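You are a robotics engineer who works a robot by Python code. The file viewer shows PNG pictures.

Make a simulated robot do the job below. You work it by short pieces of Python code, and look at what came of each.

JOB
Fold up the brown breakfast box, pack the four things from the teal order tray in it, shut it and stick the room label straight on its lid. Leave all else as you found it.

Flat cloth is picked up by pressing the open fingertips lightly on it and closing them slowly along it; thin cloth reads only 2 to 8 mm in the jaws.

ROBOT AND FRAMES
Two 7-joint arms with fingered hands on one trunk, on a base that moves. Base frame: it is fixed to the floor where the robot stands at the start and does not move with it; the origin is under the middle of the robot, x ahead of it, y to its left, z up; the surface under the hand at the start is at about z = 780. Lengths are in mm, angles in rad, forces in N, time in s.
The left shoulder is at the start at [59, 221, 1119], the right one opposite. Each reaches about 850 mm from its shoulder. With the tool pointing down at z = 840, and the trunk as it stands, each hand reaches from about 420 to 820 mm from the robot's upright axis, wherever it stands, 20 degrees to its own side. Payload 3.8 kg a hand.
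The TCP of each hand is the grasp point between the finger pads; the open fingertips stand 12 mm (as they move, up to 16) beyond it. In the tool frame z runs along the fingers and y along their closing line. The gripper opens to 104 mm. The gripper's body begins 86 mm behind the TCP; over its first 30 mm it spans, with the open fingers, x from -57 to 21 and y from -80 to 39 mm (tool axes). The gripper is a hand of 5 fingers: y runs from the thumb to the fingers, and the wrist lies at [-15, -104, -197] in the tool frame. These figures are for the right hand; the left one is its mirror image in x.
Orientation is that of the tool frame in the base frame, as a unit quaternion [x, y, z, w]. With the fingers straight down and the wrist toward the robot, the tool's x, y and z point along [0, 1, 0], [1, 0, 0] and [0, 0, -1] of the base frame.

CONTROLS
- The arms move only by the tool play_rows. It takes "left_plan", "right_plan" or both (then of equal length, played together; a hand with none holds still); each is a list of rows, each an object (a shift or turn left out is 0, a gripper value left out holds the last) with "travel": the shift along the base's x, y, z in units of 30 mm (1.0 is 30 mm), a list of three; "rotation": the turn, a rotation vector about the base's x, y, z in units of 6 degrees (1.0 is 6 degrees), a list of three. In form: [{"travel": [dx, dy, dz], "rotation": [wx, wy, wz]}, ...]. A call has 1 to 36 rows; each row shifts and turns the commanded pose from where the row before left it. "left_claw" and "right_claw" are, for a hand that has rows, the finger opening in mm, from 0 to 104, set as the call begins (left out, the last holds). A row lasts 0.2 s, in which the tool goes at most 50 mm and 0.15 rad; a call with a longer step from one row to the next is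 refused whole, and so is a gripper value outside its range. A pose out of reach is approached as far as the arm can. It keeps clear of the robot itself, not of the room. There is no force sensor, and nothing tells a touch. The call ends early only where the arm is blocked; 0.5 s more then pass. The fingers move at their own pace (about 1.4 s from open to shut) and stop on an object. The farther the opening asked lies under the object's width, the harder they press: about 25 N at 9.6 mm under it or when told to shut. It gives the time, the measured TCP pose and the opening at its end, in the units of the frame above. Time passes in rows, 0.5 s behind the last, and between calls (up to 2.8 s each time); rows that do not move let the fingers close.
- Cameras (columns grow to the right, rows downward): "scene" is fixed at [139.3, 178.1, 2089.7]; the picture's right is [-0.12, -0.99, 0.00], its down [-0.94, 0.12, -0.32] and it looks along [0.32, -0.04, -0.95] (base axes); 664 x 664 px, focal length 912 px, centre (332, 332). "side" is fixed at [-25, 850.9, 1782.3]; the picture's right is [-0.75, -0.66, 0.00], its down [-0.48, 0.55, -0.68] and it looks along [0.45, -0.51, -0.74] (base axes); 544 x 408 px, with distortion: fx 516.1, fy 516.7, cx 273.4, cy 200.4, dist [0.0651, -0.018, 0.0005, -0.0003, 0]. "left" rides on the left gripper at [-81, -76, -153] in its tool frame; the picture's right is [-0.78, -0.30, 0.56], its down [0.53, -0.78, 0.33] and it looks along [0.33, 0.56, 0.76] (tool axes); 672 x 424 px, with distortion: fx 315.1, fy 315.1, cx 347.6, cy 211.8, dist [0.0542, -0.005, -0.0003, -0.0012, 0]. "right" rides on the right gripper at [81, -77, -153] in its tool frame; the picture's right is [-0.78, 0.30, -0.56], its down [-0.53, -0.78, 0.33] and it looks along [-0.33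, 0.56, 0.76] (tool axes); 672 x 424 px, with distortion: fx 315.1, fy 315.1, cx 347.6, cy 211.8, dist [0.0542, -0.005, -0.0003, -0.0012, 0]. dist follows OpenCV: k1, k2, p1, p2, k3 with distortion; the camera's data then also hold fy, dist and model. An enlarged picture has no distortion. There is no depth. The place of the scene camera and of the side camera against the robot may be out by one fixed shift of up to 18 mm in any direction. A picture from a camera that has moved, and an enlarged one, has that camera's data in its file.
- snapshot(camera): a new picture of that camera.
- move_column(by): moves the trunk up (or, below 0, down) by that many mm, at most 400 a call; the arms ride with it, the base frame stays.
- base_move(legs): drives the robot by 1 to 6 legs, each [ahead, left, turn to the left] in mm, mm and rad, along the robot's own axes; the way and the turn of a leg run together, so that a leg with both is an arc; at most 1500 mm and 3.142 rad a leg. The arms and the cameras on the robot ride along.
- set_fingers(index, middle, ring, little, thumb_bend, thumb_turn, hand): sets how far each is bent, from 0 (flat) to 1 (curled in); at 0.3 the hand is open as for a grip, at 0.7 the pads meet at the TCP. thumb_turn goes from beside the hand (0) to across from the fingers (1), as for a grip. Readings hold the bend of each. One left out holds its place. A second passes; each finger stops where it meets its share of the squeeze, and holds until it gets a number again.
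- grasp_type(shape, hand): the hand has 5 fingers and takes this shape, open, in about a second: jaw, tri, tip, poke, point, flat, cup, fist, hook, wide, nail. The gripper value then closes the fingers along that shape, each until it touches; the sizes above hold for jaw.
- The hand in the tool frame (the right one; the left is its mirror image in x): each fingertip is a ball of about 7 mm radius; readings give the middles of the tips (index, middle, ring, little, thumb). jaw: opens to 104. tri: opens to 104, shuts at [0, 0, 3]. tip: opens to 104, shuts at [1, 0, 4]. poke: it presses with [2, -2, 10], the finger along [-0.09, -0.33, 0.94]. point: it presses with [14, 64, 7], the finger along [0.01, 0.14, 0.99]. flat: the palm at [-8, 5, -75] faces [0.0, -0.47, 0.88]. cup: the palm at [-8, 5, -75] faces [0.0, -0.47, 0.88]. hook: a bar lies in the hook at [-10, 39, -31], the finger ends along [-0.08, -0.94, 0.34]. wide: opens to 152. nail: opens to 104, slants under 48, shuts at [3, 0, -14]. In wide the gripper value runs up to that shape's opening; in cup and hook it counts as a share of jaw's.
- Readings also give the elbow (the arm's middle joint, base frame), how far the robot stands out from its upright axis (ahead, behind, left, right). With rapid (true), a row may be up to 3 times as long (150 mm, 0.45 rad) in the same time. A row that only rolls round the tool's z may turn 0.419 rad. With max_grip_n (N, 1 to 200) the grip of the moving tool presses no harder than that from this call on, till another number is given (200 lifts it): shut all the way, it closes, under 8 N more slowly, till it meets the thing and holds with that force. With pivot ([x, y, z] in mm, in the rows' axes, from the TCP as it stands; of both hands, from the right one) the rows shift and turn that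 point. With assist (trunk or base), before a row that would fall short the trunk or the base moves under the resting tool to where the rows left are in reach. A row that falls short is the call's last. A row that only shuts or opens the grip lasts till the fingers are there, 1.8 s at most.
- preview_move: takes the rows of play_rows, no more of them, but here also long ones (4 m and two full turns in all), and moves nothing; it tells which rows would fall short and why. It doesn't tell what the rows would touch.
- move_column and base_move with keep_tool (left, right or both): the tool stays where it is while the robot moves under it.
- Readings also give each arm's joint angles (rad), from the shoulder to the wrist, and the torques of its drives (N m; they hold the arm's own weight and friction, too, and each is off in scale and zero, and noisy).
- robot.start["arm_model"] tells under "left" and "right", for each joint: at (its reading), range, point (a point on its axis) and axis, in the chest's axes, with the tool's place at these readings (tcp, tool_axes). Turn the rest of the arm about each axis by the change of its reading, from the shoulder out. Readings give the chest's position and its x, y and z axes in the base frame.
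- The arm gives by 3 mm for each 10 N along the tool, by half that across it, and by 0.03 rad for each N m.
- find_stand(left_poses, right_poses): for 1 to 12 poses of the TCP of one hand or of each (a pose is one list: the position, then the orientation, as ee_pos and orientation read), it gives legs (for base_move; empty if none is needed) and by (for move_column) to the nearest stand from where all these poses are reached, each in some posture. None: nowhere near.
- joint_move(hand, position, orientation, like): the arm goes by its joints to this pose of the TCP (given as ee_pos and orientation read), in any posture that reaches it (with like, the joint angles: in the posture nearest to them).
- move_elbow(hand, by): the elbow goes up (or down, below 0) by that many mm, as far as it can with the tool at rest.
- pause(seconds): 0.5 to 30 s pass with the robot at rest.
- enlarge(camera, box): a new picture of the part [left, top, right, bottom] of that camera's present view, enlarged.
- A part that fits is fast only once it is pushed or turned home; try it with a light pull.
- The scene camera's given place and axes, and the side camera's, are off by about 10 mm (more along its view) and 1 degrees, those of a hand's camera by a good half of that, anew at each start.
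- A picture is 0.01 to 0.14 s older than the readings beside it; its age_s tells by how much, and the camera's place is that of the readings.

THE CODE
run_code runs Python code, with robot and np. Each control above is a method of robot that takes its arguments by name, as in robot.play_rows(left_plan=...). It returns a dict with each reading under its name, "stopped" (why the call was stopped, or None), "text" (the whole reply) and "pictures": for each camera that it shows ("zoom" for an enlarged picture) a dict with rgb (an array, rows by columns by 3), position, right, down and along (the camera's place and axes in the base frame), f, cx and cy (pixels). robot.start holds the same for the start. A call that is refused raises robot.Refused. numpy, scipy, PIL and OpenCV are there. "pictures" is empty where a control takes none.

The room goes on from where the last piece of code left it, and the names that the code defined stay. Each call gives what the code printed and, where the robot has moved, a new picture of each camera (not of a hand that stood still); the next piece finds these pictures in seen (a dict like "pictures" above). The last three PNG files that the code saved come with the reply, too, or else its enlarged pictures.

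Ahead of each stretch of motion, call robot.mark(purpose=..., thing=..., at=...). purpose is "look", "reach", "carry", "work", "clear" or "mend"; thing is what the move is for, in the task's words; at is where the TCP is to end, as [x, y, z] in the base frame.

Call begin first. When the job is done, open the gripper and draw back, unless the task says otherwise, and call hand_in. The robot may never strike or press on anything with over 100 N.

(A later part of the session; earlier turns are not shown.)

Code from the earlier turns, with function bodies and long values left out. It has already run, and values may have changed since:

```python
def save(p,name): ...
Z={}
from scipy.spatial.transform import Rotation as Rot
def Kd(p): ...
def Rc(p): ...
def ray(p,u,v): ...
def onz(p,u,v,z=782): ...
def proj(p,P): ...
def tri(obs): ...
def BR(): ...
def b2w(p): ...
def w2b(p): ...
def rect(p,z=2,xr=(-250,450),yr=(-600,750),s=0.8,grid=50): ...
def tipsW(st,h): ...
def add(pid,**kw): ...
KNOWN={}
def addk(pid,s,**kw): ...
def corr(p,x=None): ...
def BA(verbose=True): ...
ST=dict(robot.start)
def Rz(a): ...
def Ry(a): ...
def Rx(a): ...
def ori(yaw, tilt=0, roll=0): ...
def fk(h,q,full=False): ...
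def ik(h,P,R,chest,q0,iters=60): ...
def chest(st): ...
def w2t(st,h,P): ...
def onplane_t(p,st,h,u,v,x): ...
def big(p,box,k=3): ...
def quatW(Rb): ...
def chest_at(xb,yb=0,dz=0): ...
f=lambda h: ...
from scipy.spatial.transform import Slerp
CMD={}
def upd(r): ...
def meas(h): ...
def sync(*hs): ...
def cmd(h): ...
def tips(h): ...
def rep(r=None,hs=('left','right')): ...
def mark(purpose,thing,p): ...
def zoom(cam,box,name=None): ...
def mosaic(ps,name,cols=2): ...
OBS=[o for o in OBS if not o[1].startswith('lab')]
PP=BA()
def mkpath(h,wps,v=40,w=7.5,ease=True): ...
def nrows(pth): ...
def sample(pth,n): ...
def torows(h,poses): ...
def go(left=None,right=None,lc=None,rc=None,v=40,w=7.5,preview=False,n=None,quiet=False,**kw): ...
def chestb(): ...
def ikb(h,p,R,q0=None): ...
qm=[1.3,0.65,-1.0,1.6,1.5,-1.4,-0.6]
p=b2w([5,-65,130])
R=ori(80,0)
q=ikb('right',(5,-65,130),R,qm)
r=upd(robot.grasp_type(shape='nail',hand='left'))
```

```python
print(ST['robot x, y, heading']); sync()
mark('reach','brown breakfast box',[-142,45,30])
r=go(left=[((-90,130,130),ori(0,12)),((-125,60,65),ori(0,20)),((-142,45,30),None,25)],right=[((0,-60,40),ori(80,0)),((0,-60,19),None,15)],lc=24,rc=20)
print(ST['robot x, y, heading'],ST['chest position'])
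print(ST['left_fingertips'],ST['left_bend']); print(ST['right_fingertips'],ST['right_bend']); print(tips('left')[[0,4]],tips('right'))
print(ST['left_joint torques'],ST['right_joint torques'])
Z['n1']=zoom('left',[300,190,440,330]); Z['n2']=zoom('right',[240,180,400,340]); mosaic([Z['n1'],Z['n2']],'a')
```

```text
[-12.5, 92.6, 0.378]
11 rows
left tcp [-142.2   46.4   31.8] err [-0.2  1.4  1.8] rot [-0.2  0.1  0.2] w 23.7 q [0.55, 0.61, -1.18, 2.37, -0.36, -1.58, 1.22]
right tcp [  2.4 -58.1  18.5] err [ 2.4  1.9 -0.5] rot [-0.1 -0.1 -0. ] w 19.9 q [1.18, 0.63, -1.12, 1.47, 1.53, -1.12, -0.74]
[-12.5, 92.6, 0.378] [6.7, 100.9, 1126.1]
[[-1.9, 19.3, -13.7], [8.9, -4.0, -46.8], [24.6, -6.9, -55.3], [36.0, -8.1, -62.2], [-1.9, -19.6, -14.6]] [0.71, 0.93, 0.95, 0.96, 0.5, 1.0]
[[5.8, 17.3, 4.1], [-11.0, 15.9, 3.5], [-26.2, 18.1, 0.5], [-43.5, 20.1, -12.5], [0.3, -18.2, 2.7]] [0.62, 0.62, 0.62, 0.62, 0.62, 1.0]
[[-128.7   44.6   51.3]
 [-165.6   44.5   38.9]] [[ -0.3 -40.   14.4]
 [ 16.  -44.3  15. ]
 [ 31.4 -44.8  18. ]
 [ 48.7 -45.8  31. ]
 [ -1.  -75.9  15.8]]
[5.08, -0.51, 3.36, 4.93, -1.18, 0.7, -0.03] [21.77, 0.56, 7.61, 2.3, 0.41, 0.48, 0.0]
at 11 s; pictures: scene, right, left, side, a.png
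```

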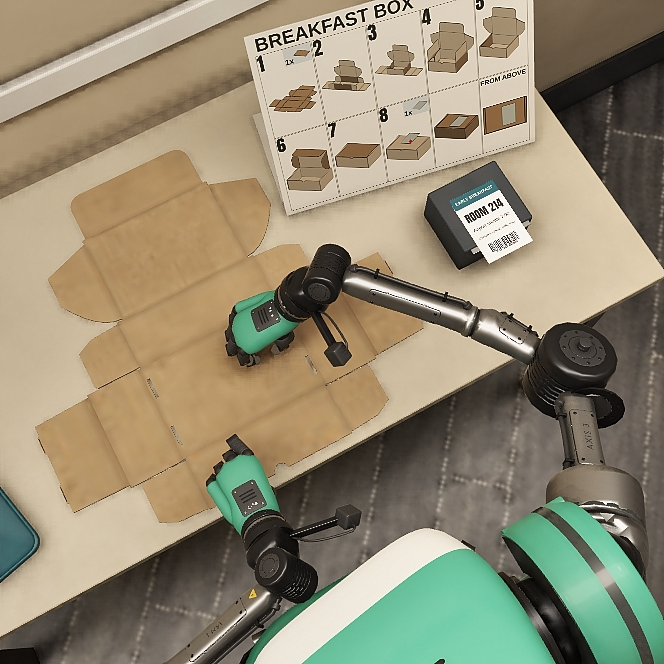

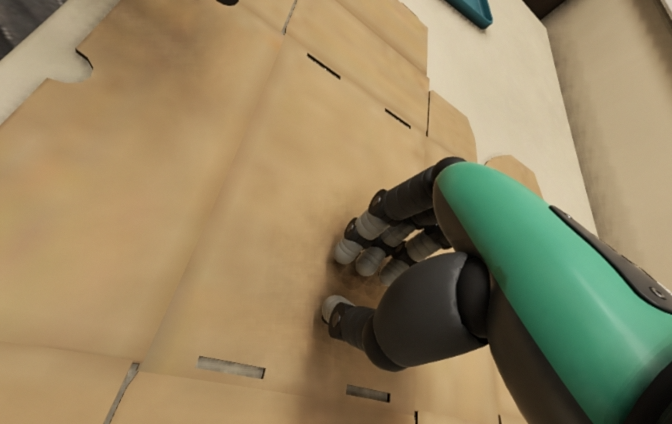

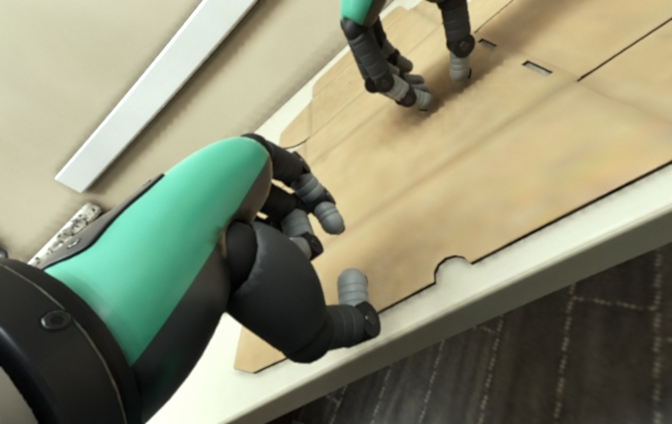

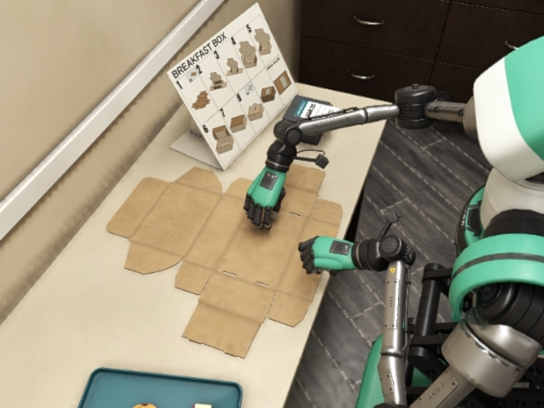

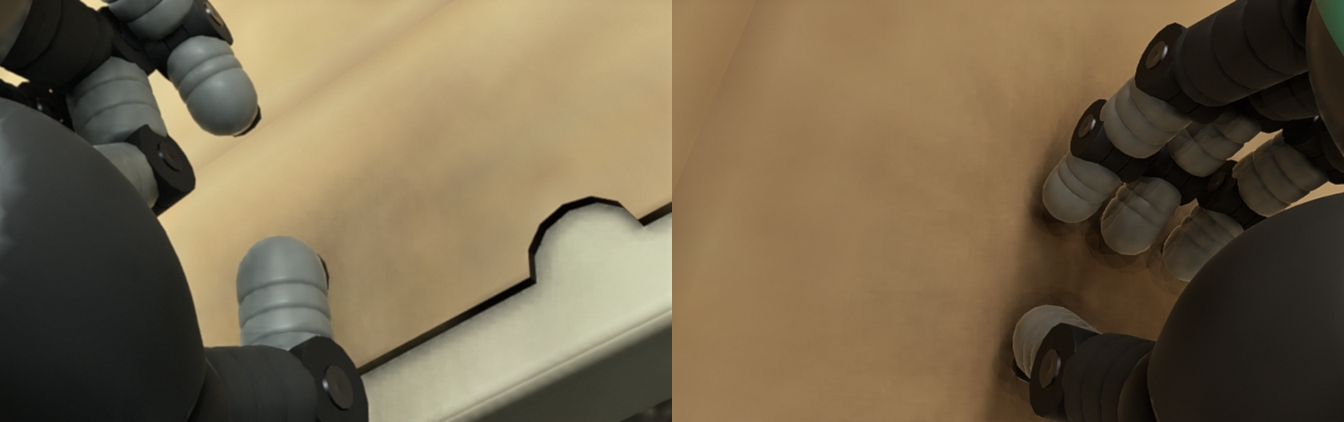

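```python
pin=onplane_t(Z['n1'],ST,'left',337,386,-13.3); print('pin',pin); d=np.array(ST['left_fingertips'][4])-pin; print(d,np.degrees(np.arctan2(d[1],d[2])))
print('pred thumb,index',proj(corr(Z['n1']),tipsW(ST,'left'))[[4,0]], 'ball px',Z['n1']['f']*7/170)
print(proj(corr(Z['n2']),tipsW(ST,'right')))
Z['n3']=zoom('left',[380,240,500,320],'a')
# front-wall notch seen from both hands
Z['n4']=zoom('right',[0,10,160,130],'b')
for z in (778,780,782): print(z,[w2b(onz(corr(Z['n1']),u,v,z)) for u,v in [(529,278),(537,282),(362,367),(365,375)]])
```

```text
pin [-13.3 -41.6 -24. ]
[11.4 22.   9.4] 66.82095363349342
pred thumb,index [[267.6 294.7]
 [209.5 113.6]] ball px 39.38941176470588
[[399.7 206.4]
 [455.6 245.7]
 [514.  264.8]
 [606.3 281.4]
 [373.3 366.2]]
778 [array([-157.2,   12.6,   -2. ]), array([-158.8,   11.4,   -2. ]), array([-157.1,   51.8,   -2. ]), array([-159.1,   51.4,   -2. ])]
780 [array([-158.7,   12. ,    0. ]), array([-160.3,   10.8,    0. ]), array([-158.6,   50.7,    0. ]), array([-160.6,   50.3,    0. ])]
782 [array([-160.1,   11.4,    2. ]), array([-161.7,   10.3,    2. ]), array([-160.1,   49.5,    2. ]), array([-162.1,   49.2,    2. ])]
at 11 s; pictures: a.png, b.png
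```

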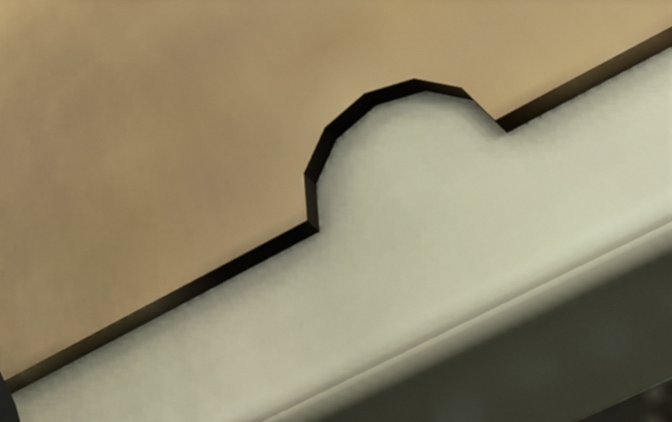

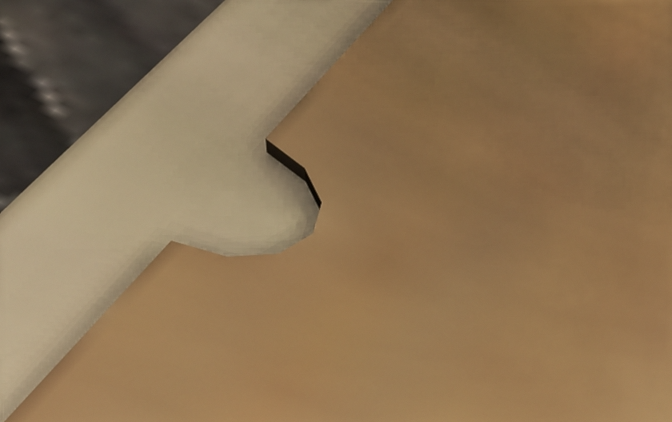

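```python
add('notchL',n3=(310,219),n4=(266,139)); add('notchR',n3=(497,120),n4=(172,240))
for i,P in enumerate(tipsW(ST,'left')): KNOWN['L1_%d'%i]=P
for i,P in enumerate(tipsW(ST,'right')): KNOWN['R1_%d'%i]=P
addk('L1_4',6,n1=(282,280)); addk('L1_0',6,n1=(219,98)); addk('R1_0',6,n2=(400,193)); addk('R1_1',6,n2=(461,226)); addk('R1_4',7,n2=(377,341))
Z['n5']=zoom('right',[170,330,410,424]); Z['n6']=zoom('right',[290,40,440,150]); Z['n7']=zoom('left',[470,20,620,110]); mosaic([Z['n5'],Z['n6'],Z['n7']],'a')
PP=BA(); 
for k in ['notchL','notchR','slotR1','slotR2','slotL1','slotL2a','FRc']: print(k,w2b(PP[k]),[proj(corr(Z[n]),PP[k])[0] for n in ('n5','n6','n7')])
```

```text
res right sideRb [ 0.9 -3. ]
res right R0_4 [  6.1 -16.9]
res left L0_0 [13.5 -0.8]
res right R1_1 [-0.6  9.3]
res right R1_4 [ 1.4 11.8]
scene [  3.4  11.  -12.1] [-1.1, -0.27, 0.6]
side [ 6.   6.2 -2.2] [-0.26, -0.12, -0.28]
left [-6.8  8.5  0.2] [-0.32, 0.34, 0.31]
right [-1.2 -3.2  4.2] [0.44, 0.33, 0.25]
notchL [-161.3   13.3    3.2] [array([-245.9, -620.7]), array([-748.8,   52.3]), array([-154.8, 1204.6])]
notchR [-161.4   -8.4    3.3] [array([-320.3, -540.7]), array([-851. ,  162.2]), array([  10.6, 1117.1])]
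slotR1 [  38.6 -110.7    3.3] [array([564.5, 345.4]), array([ 363.8, 1378.7]), array([ 79.1, 106. ])]
slotR2 [ -42.3 -110.2    3.8] [array([180.7, 272.2]), array([-163.1, 1278.2]), array([302.8, 217.6])]
slotL1 [ 39.8 113.1   2.9] [array([ 643. , -436.7]), array([471.5, 305. ]), array([-756.6,  747.6])]
slotL2a [-25.8 113.1   2.1] [array([ 476. , -548.9]), array([242.3, 150.9]), array([-756.3,  919.8])]
FRc [ -79.  -114.9    1. ] [array([-76.7, 262.6]), array([-516.6, 1265. ]), array([493.6, 284.8])]
at 11 s; pictures: a.png
```

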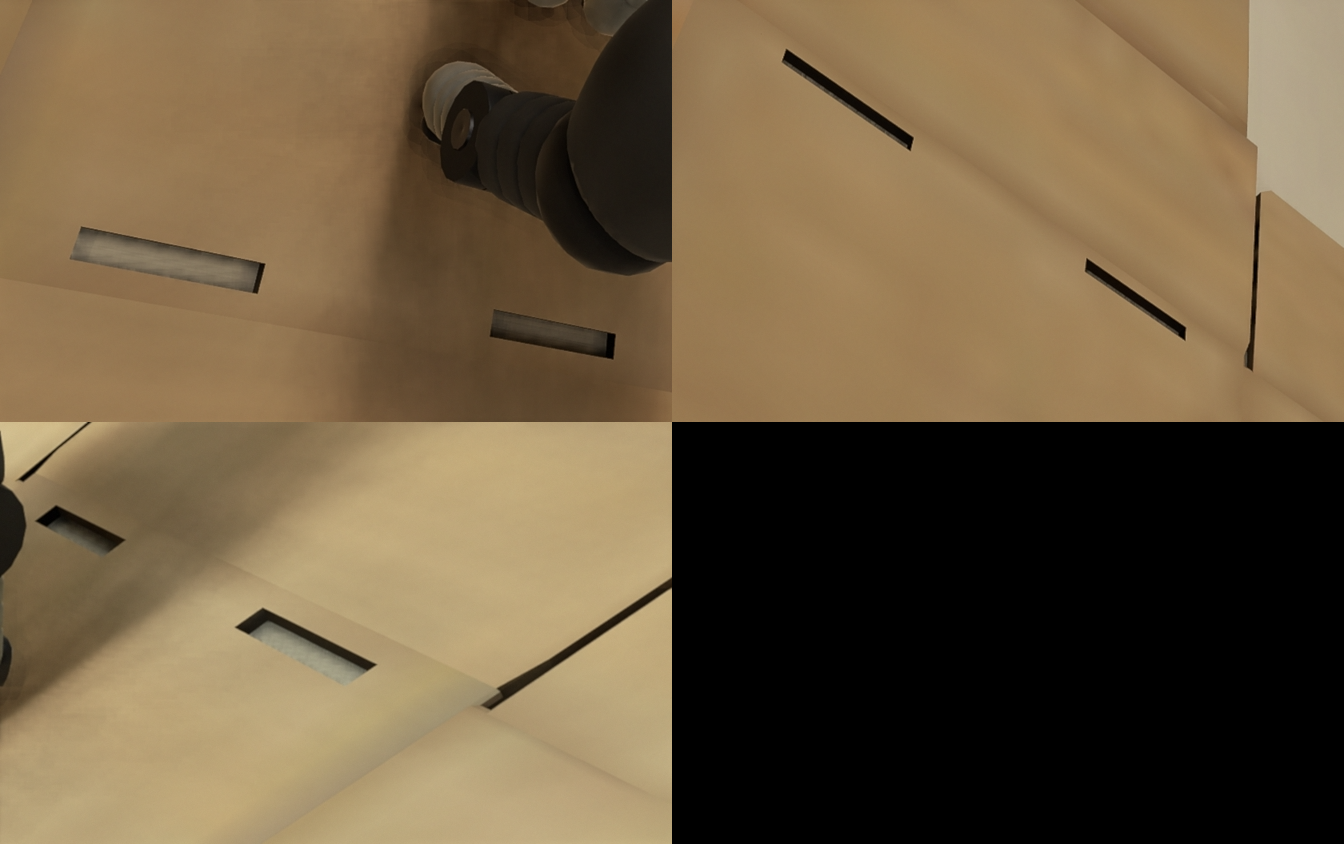

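```python
add('slotR2',n5=(168,260),n7=(305,225)); add('slotR1',n5=(553,334),n7=(80,108)); add('slotL2a',n6=(240,144)); add('slotL1',n6=(464,299)); add('FRc',n7=(490,285))
PP=BA()
for k in ['notchL','notchR','slotR1','slotR2','slotL1','slotL2a','FRc','BRc','BLc']: print(k,w2b(PP[k]))
def at(p,R,t): return np.array(p,float)-R@np.array(t,float)
TH=np.array([-1.9,-19.6,-14.6]); Rl=ori(0,5)
mark('reach','brown breakfast box',at((-170,45,12),Rl,TH))
r=go(left=[(at((-171,45,24),Rl,TH),Rl,12),(at((-170,45,13),Rl,TH),None,6)],right=[((0,-60,10.5),None,3)])
print(ST['left_fingertips'][4],ST['left_bend']); print(ST['right_fingertips'],ST['right_bend']); print(tips('left')[[0,4]],tips('right'))
print(ST['left_joint torques'],ST['right_joint torques'])
```

```text
res right sideRb [ 0.9 -2.8]
res right R0_4 [  3.6 -25.6]
res right R0_1 [  0.9 -11.5]
res left L0_4 [  6.9 -14.7]
res left L0_0 [12.4 -1.9]
scene [  4.2   5.5 -11.5] [-1.39, -0.29, 0.54]
side [ 3.5  4.9 -1.6] [-0.32, 0.05, -0.46]
left [-6.7  8.3 -0.5] [-0.52, 0.41, 0.35]
right [ 0.  -3.2  2.6] [0.3, 0.07, 0.18]
notchL [-162.2   12.9    3.3]
notchR [-162.4   -8.8    3.3]
slotR1 [  36.9 -110.4    2.7]
slotR2 [ -44.2 -110.     2.7]
slotL1 [ 37.7 113.3   2.7]
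slotL2a [-27.4 113.3   2.8]
FRc [ -80.6 -114.4    1.7]
BRc [  75.9 -114.2    3.2]
BLc [ 75.7 117.5   2.8]
5 rows
left tcp [-148.    45.4   -1.1] err [ 1.3 -1.5 -1.3] rot [0.2 0.  0.4] w 23.7 q [0.56, 0.56, -1.07, 2.29, -0.05, -1.64, 1.14]
right tcp [  0.6 -59.2  14.5] err [0.6 0.8 4. ] rot [ 0.1 -0.1 -0.1] w 20.8 q [1.17, 0.63, -1.11, 1.47, 1.53, -1.1, -0.76]
[-1.9, -19.6, -14.6] [0.71, 0.93, 0.95, 0.96, 0.5, 1.0]
[[5.8, 17.3, 4.1], [-11.0, 15.9, 3.5], [-26.2, 18.1, 0.5], [-43.5, 20.1, -12.5], [0.3, -18.2, 2.7]] [0.63, 0.62, 0.62, 0.62, 0.62, 1.0]
[[-129.9   43.6   14.2]
 [-168.7   43.3   11.7]] [[ -2.1 -41.1  10.4]
 [ 14.2 -45.5  11.1]
 [ 29.6 -46.   14.1]
 [ 46.9 -47.1  27.1]
 [ -2.9 -77.   11.8]]
[5.57, -0.75, 3.74, 4.78, -1.04, 0.71, 0.01] [16.21, 1.78, 4.52, 2.06, 0.1, -0.09, 0.07]
at 13 s; pictures: scene, right, left, side
```

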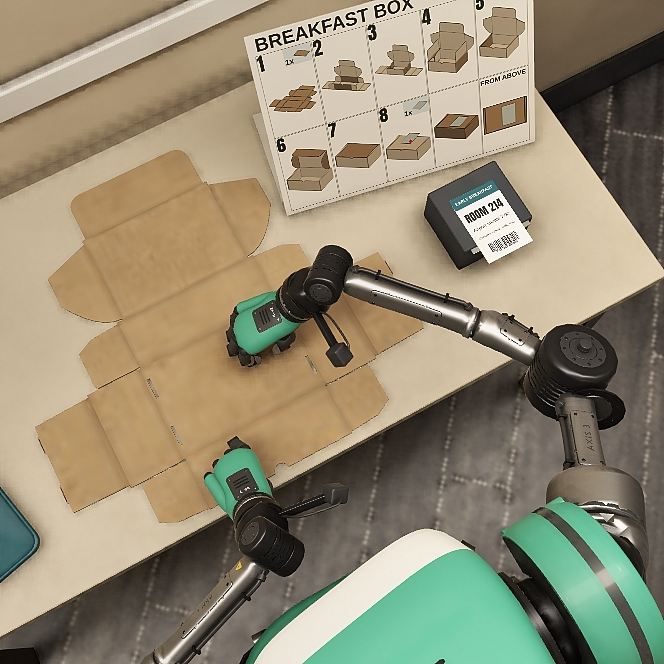

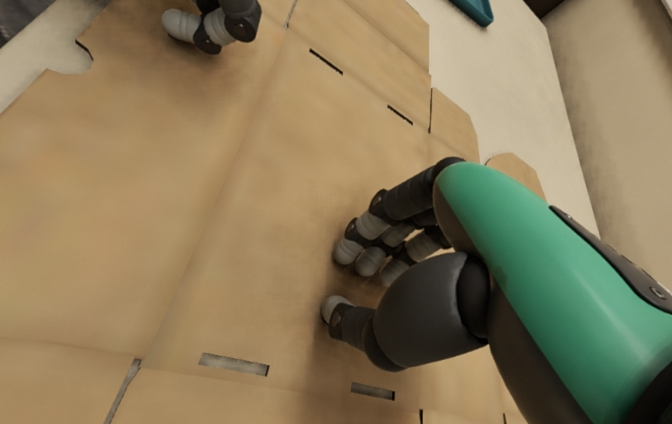

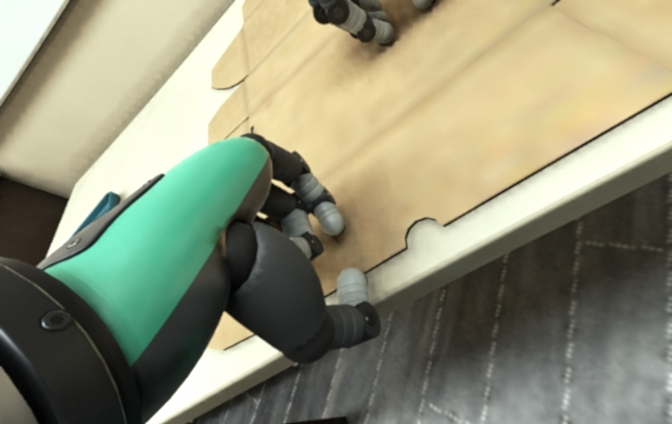

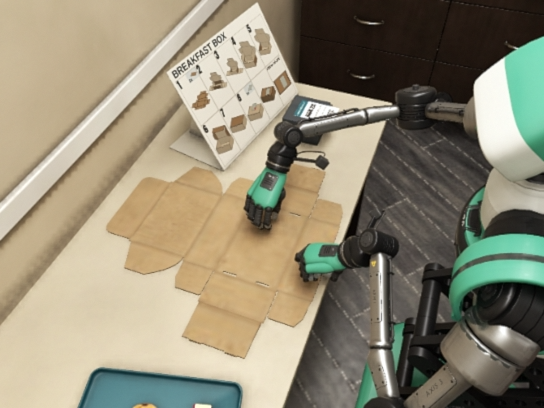

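```python
BO=b2w([-2.2,1.5,0])
def force(h,tau0):
    p,r,ps,ax=fk(h,ST[h+'_joint angles'],True); J=np.cross(ax,p-ps)/1000.
    F=np.linalg.lstsq(J,-(np.array(ST[h+'_joint torques'])-tau0),rcond=None)[0]; return chestb()[1]@F
t0=np.array(ST['left_joint torques'])
def thumb(h='left'): return tips(h)[4]
mark('work','brown breakfast box',cmd('left')[0]+[0,0,-4])
r=go(left=[(cmd('left')[0]+[-2,0,-4.0],None,2)])
print(thumb(),ST['left_bend'],ST['left_fingertips'][4],'F',force('left',t0),ST['left_joint torques'])
Z['n1']=zoom('left',[310,230,430,330],'a')
```

```text
4 rows
left tcp [-150.2   43.5   -3.9] err [-1.2 -1.9 -0.1] rot [ 0.1 -0.1  0.2] w 23.7 q [0.55, 0.57, -1.08, 2.29, -0.06, -1.63, 1.15]
[-171.    41.5    8.9] [0.71, 0.93, 0.95, 0.96, 0.5, 1.0] [-1.9, -19.6, -14.6] F [-0.9  1.4  1.1] [5.72, -1.29, 3.35, 4.48, -1.0, 0.63, 0.01]
at 14 s; pictures: scene, left, side, a.png
```

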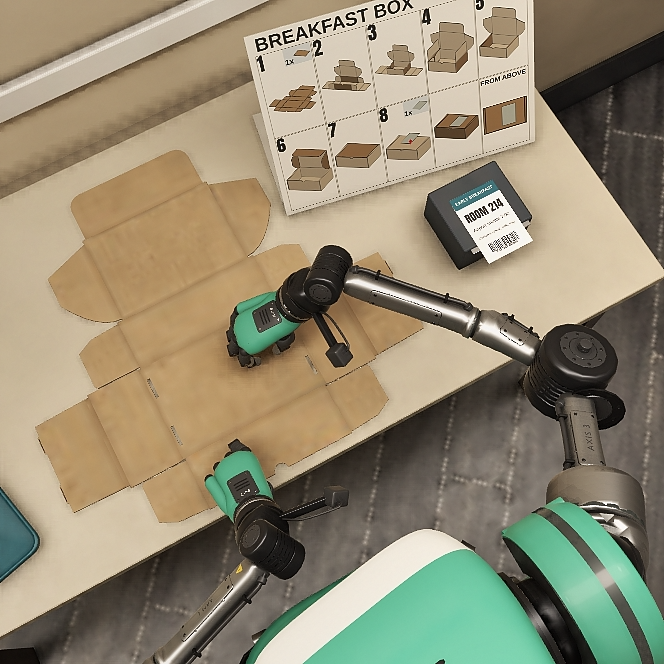

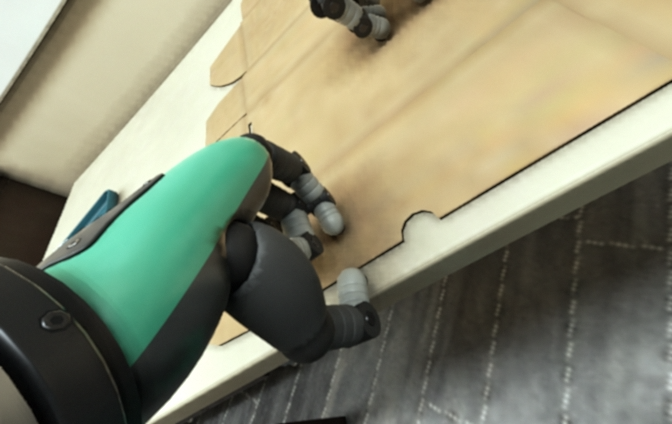

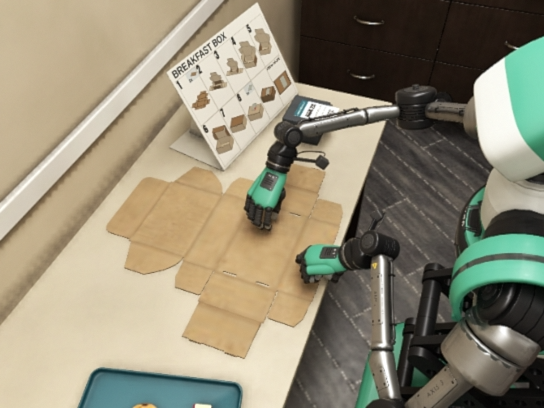

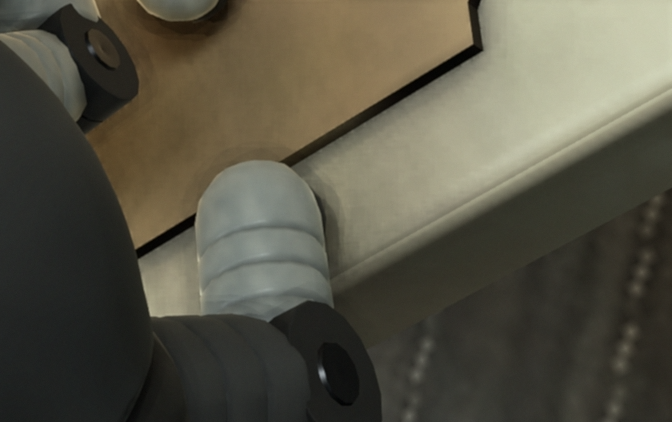

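```python
def thc(h='left'): 
    p,R=cmd(h); return p+R@TH
print(thc())
Rl=ori(0,10)
mark('work','brown breakfast box',at((-159,43,8),Rl,TH))
r=go(left=[(at((-167,43.5,8),Rl,TH),Rl,2),(at((-158.5,43.5,8),Rl,TH),None,2.5)])
print(thumb(),ST['left_bend'],ST['left_fingertips'][4],'F',force('left',t0),ST['left_joint torques'])
Z['n1']=zoom('left',[310,200,460,330],'a'); Z['n2']=zoom('right',[30,0,230,100],'b')
```

```text
[-169.8   43.5    9. ]
7 rows
left tcp [-137.    45.6   -2.9] err [-0.3  0.2  0.1] rot [-0.1  0.5  0.2] w 24.0 q [0.55, 0.59, -1.1, 2.28, -0.15, -1.57, 1.17]
[-158.7   43.6    8.3] [0.71, 0.93, 0.95, 0.96, 0.5, 1.0] [-1.9, -19.6, -14.6] F [-2.3  0.4 -1.5] [7.06, -0.94, 4.67, 5.07, -1.43, 1.08, 0.01]
at 16 s; pictures: scene, left, side, a.png, b.png
```

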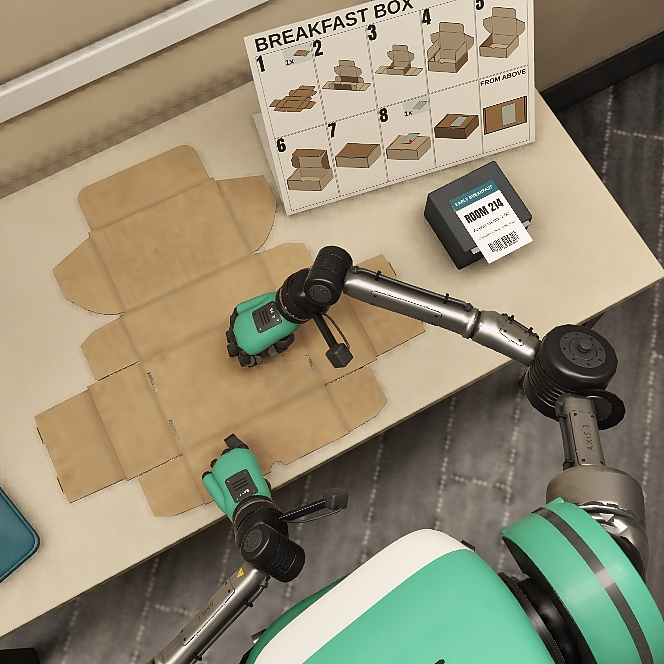

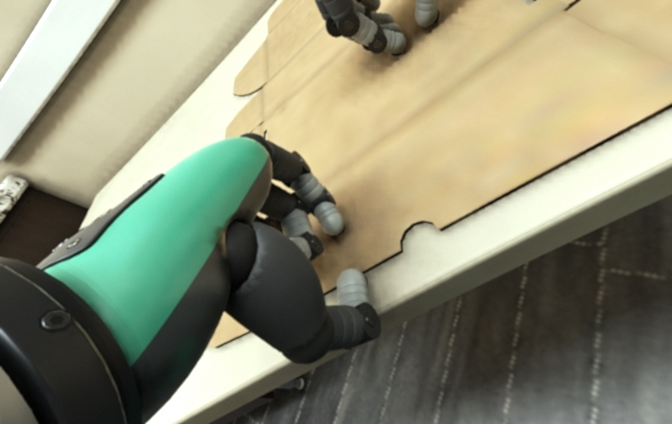

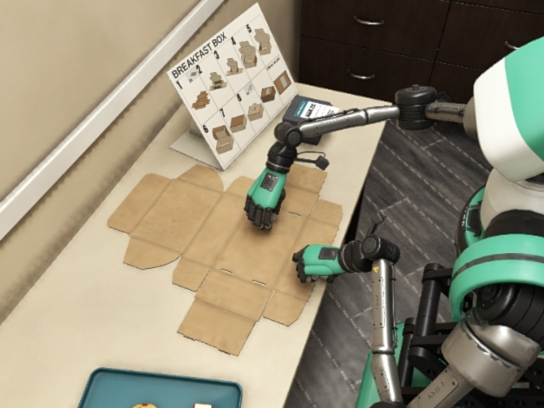

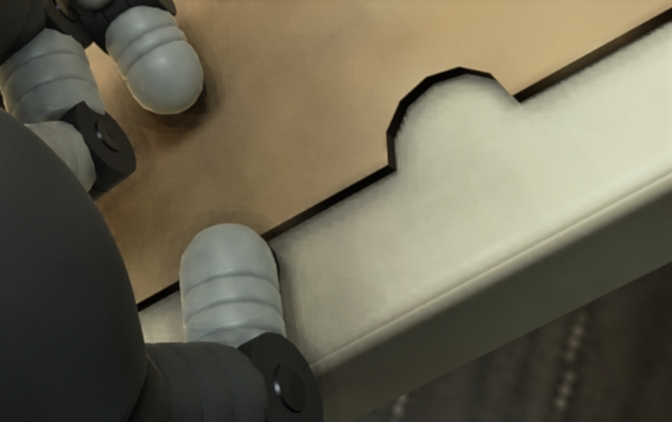

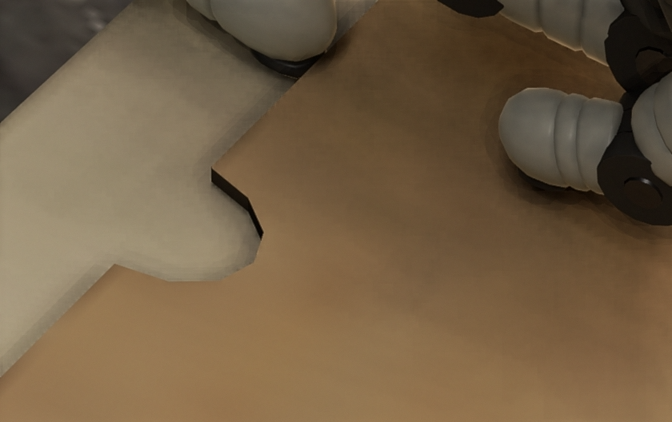

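```python
mark('work','brown breakfast box',at((-152,43,28),Rl,TH))
r=go(left=[(at((-157.3,43,11),Rl,TH),None,2),(at((-155.5,43,18),Rl,TH),None,3),(at((-152.5,42.5,28),Rl,TH),None,4)])
print(thumb(),ST['left_bend'],'F',force('left',t0),ST['left_joint torques'])
Z['n1']=zoom('left',[310,200,460,330]); Z['n2']=zoom('side',[260,220,360,295]); mosaic([Z['n1'],Z['n2']],'a')
```

```text
8 rows
left tcp [-130.9   44.8   17.8] err [-0.3  0.4  0.8] rot [-0.1  0.5  0.2] w 23.2 q [0.58, 0.57, -1.06, 2.3, -0.11, -1.62, 1.14]
[-152.7   42.9   29. ] [0.71, 0.93, 0.95, 0.96, 0.5, 1.0] F [-1.1  0.8 -0.6] [6.52, -1.25, 3.91, 4.8, -0.93, 0.55, -0.08]
at 18 s; pictures: scene, left, side, a.png
```

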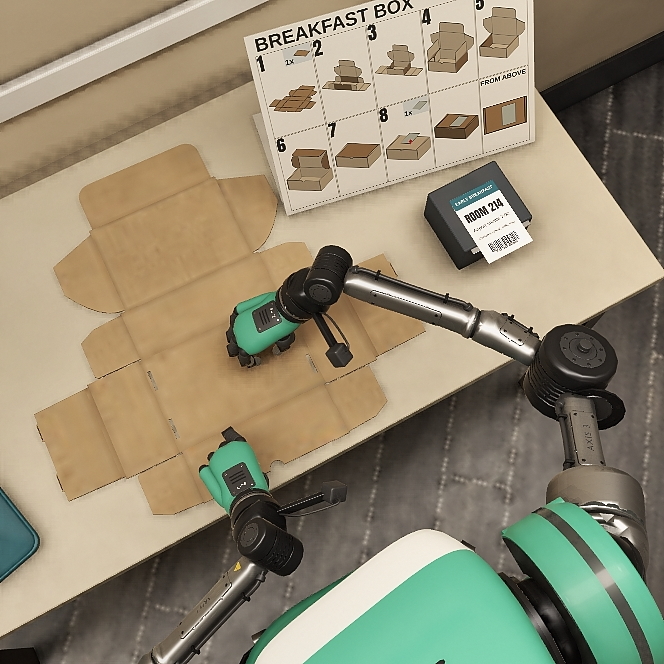

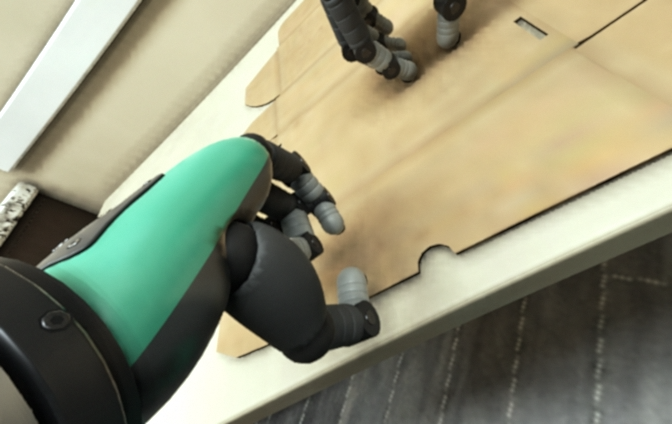

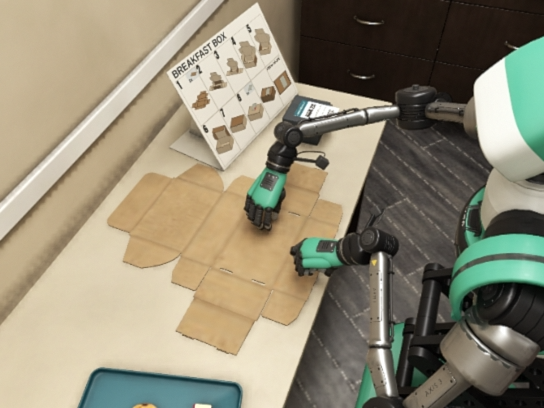

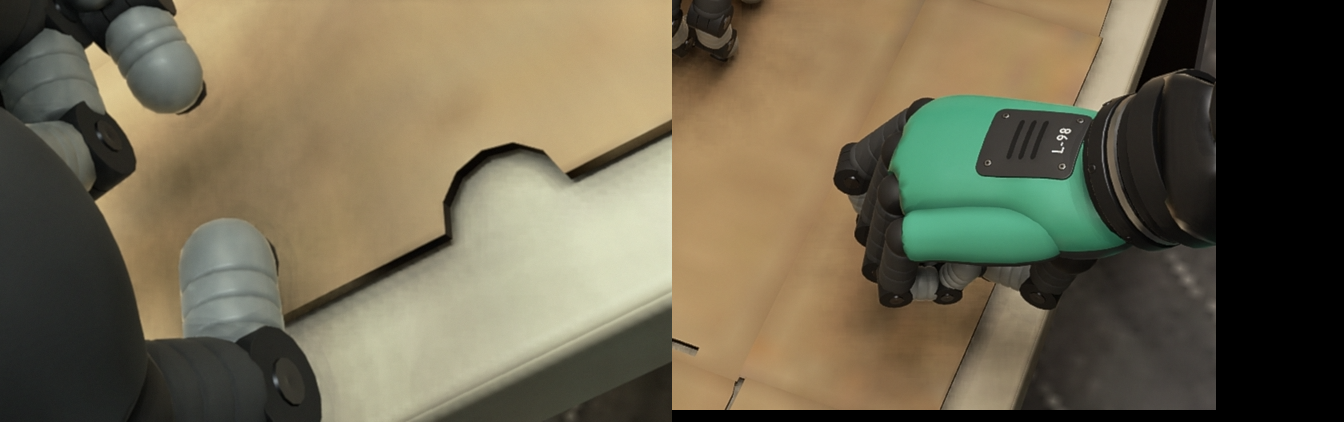

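```python
Z['n1']=zoom('left',[365,10,477,81]); Z['n2']=zoom('left',[285,180,397,251]); Z['n3']=zoom('right',[140,0,252,71]); Z['n4']=zoom('right',[290,270,402,341]); mosaic([Z['n1'],Z['n2'],Z['n3'],Z['n4']],'a')
print(proj(corr(Z['n1']),tipsW(ST,'right')),proj(corr(Z['n3']),tipsW(ST,'left')))
```

```text
[[273.7 358.5]
 [253.5 281.4]
 [210.  212.9]
 [132.3  88.3]
 [504.1 143. ]] [[ 447.9  114.3]
 [ 217.9 -517.4]
 [ 261.5 -756.6]
 [ 306.1 -935.3]
 [ -27.7 -131.4]]
at 18 s; pictures: a.png
```

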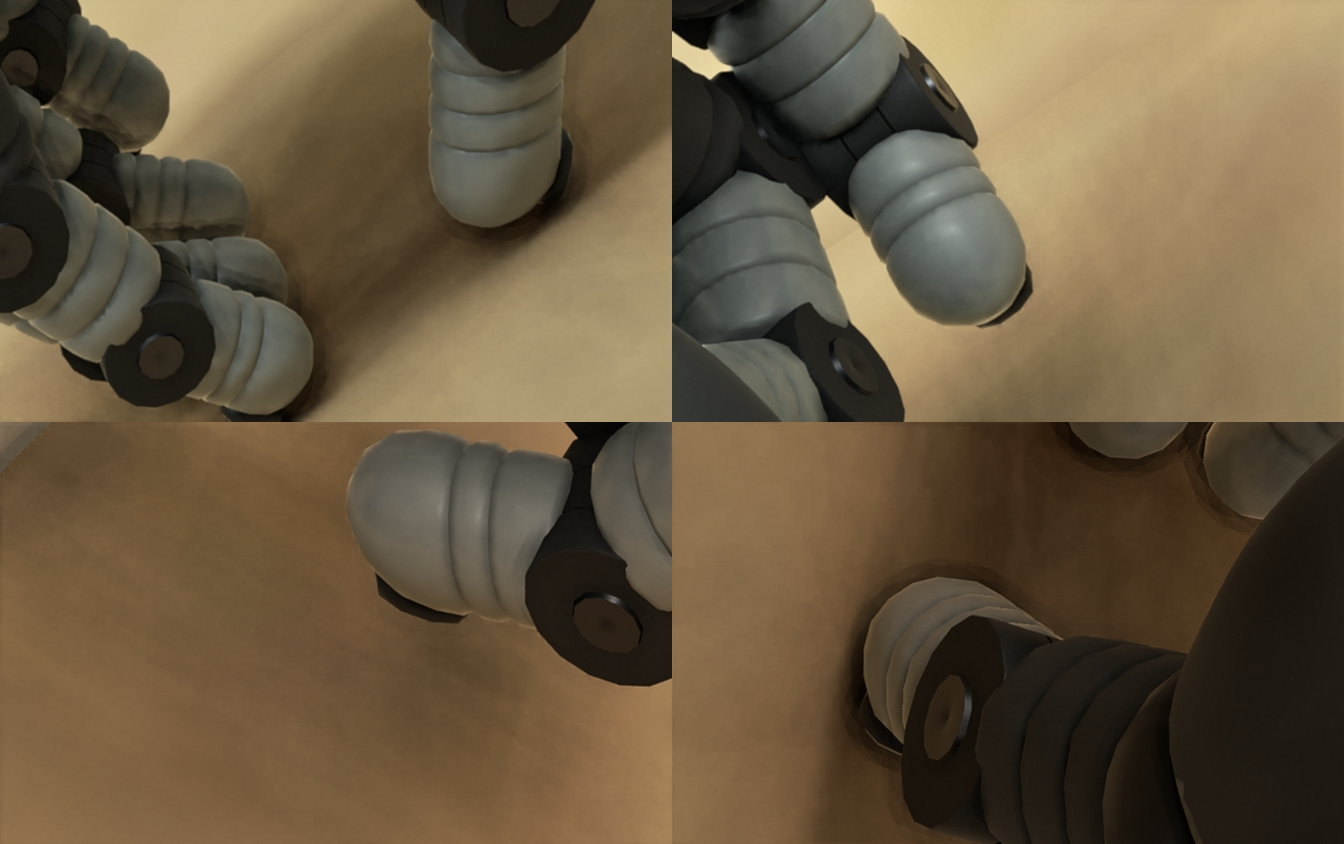

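```python
Rl=ori(-4,7)
mark('mend','brown breakfast box',at((-161,-40,7),Rl,TH))
r=go(left=[(at((-168,-10,26),Rl,TH),Rl,25),(at((-170,-42,18),Rl,TH),None,20),(at((-169.5,-42,12.5),Rl,TH),None,5)],right=[(cmd('right')[0]+[0,0,-1.5],None)])
t0=np.array(ST['left_joint torques']); print(thumb(),t0,ST['right_joint torques'])
r=go(left=[(at((-169,-42,6.5),Rl,TH),None,3)])
print(thumb(),ST['left_bend'],'F',force('left',t0),ST['left_joint torques'])
Z['n1']=zoom('left',[310,200,460,330]); Z['n2']=zoom('right',[0,100,112,171]); mosaic([Z['n1'],Z['n2']],'a')
```

```text
7 rows
left tcp [-148.6  -40.3    2.8] err [-0.4  1.2  2.4] rot [ 0.1 -0.1 -0.1] w 23.2 q [0.64, 0.32, -1.2, 2.12, -0.16, -1.67, 1.13]
right tcp [  2.9 -60.   14.6] err [0.7 1.5 5.6] rot [ 0.  -0.3 -0. ] w 21.6 q [1.17, 0.63, -1.12, 1.47, 1.53, -1.1, -0.76]
[-169.9  -40.8   14.9] [ 6.1 -3.1  3.6  5.2 -0.9  0.7 -0.1] [14.93, 1.89, 3.4, 1.57, -0.11, -0.21, 0.05]
4 rows
left tcp [-146.4  -40.5   -4.2] err [1.3 1.  1.4] rot [ 0.1 -0.1 -0.1] w 23.2 q [0.63, 0.32, -1.2, 2.11, -0.16, -1.65, 1.14]
[-167.7  -41.     7.9] [0.71, 0.93, 0.95, 0.96, 0.5, 1.0] F [ 0.5 -0.4 -1. ] [6.58, -3.17, 3.36, 5.51, -0.95, 0.57, -0.01]
at 21 s; pictures: scene, left, side, a.png
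```

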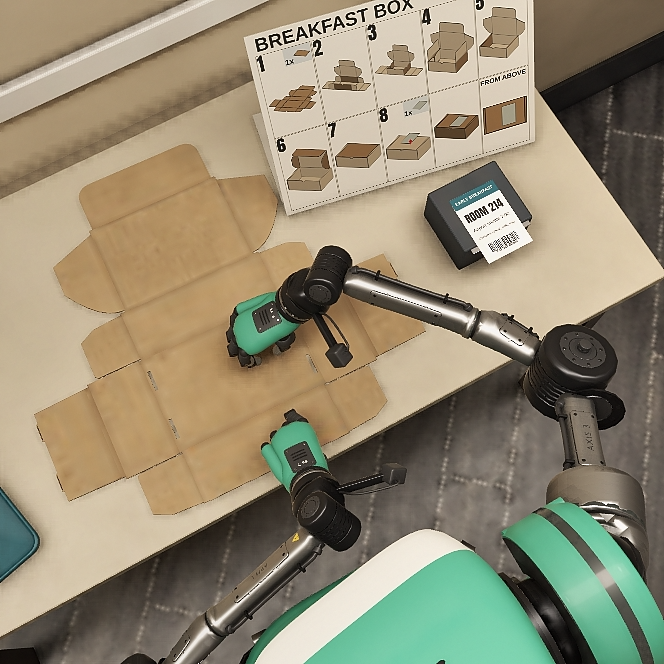

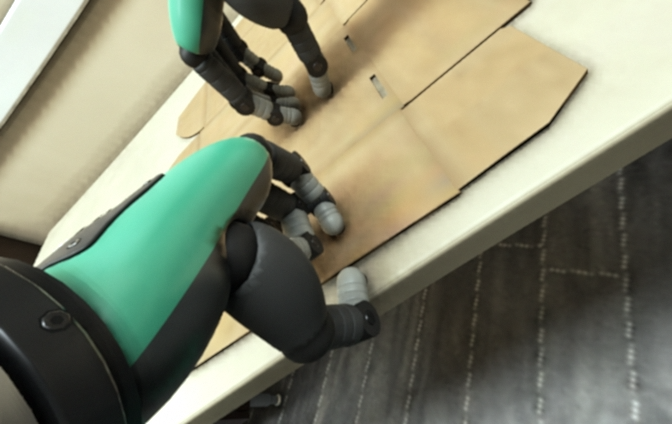

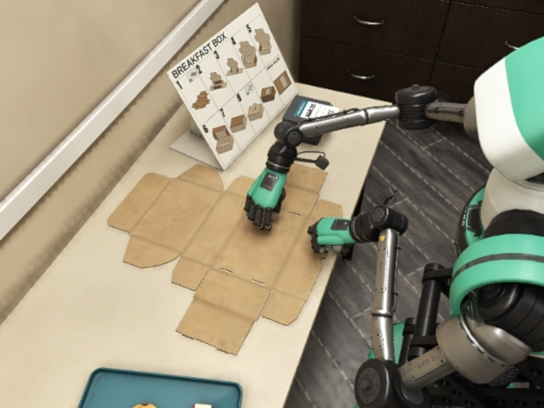

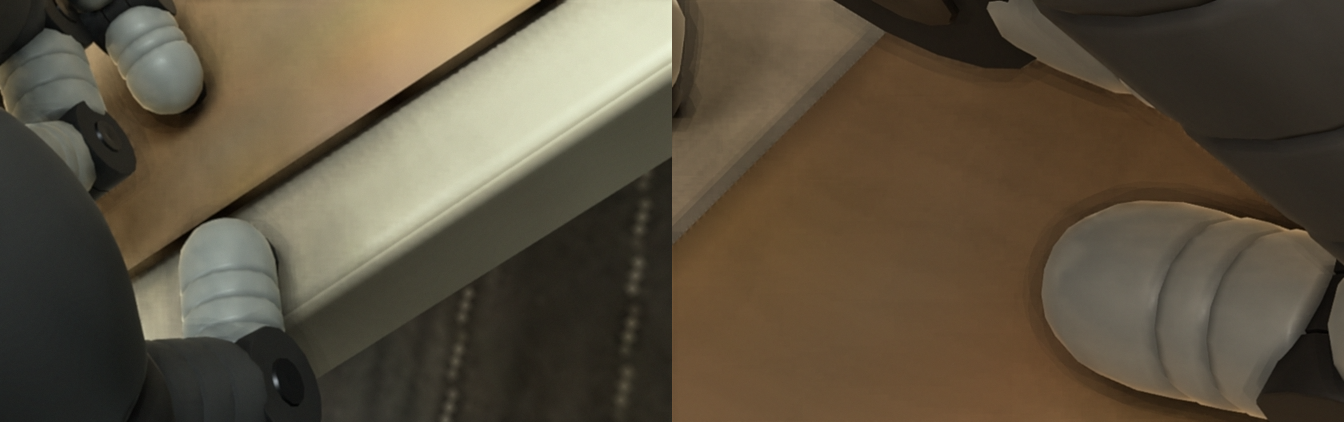

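```python
r=go(left=[(at((-168.5,-42,4),Rl,TH),None,2)])
print(thumb(),ST['left_bend'],ST['left_fingertips'][4],'F',force('left',t0),ST['left_joint torques'])
Z['n1']=zoom('left',[320,225,432,296]); Z['n2']=zoom('left',[400,150,512,221]); mosaic([Z['n1'],Z['n2']],'a')
```

```text
2 rows
left tcp [-147.2  -41.4   -5.3] err [0.  0.2 2.8] rot [ 0.1 -0.1 -0.1] w 24.0 q [0.63, 0.32, -1.2, 2.1, -0.16, -1.65, 1.14]
[-169.1  -41.7    8.9] [0.71, 0.93, 0.95, 0.96, 0.5, 1.0] [-1.8, -19.9, -16.8] F [-0.   0.4  2.1] [5.44, -2.94, 3.24, 4.52, -0.47, 0.46, -0.06]
at 22 s; pictures: scene, side, a.png
```

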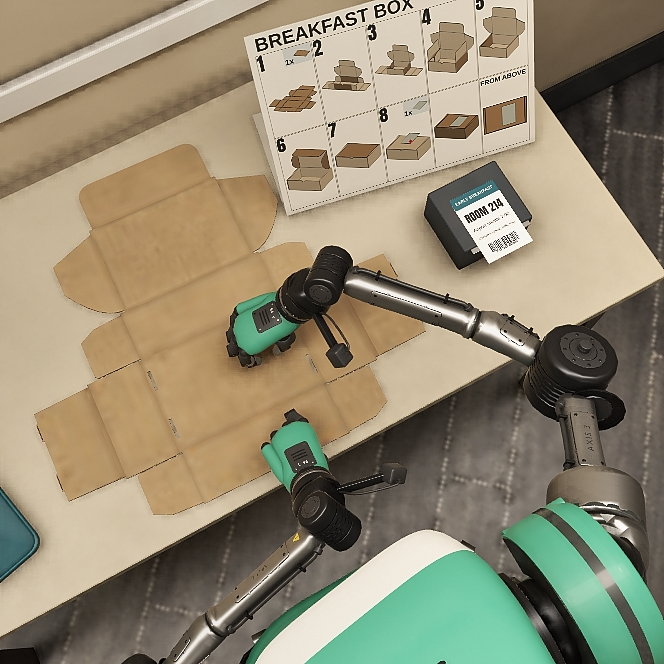

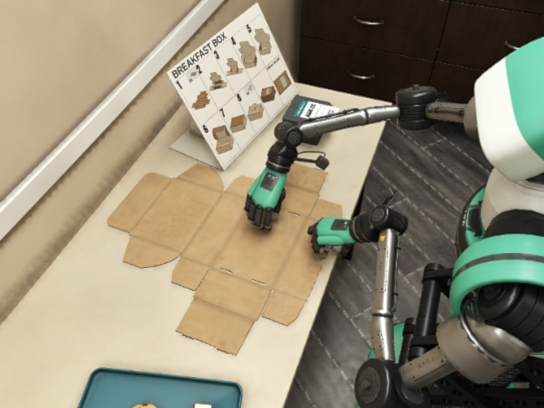

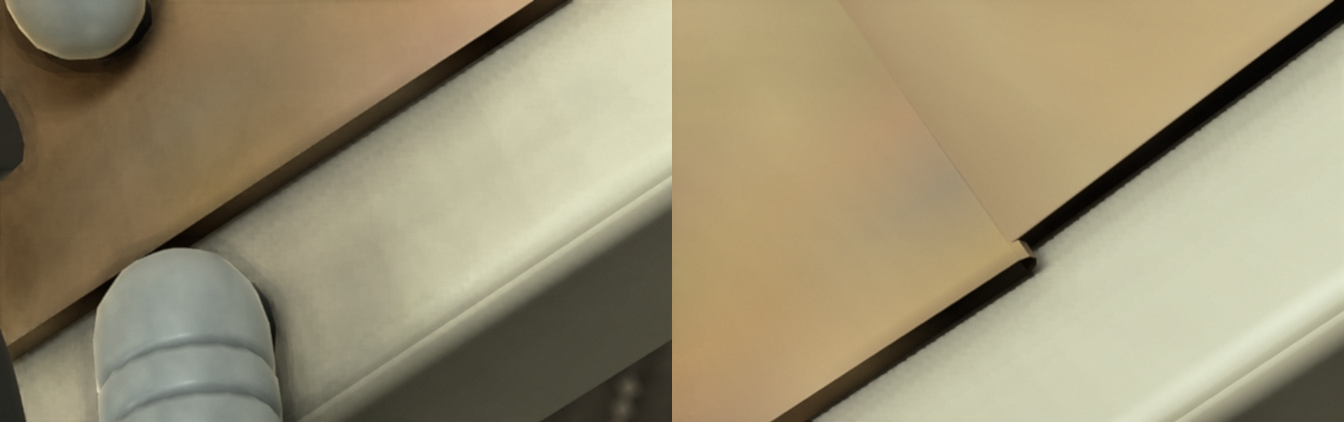

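```python
mark('work','brown breakfast box',at((-159,-42,4.5),Rl,TH))
r=go(left=[(at((-159,-42.5,4.5),Rl,TH),None,2.5)])
print(thumb(),ST['left_bend'],ST['left_fingertips'][4],'F',force('left',t0),ST['left_joint torques'],ST['right_joint torques'])
Z['n1']=zoom('left',[320,225,432,296]); Z['n2']=zoom('right',[0,70,112,141]); mosaic([Z['n1'],Z['n2']],'a')
```

```text
5 rows
left tcp [-139.7  -42.5   -4.9] err [-2.  -0.4  2.7] rot [ 0.   0.  -0.1] w 23.9 q [0.64, 0.31, -1.19, 2.08, -0.14, -1.64, 1.13]
[-162.3  -43.     8. ] [0.71, 0.93, 0.95, 0.96, 0.5, 1.0] [-2.1, -20.8, -15.5] F [-4.5  1.9  5.2] [6.38, -2.34, 3.14, 3.02, -0.96, 0.57, -0.04] [14.95, 0.95, 3.49, 1.6, 0.1, -0.17, 0.08]
at 23 s; pictures: scene, left, side, a.png
```

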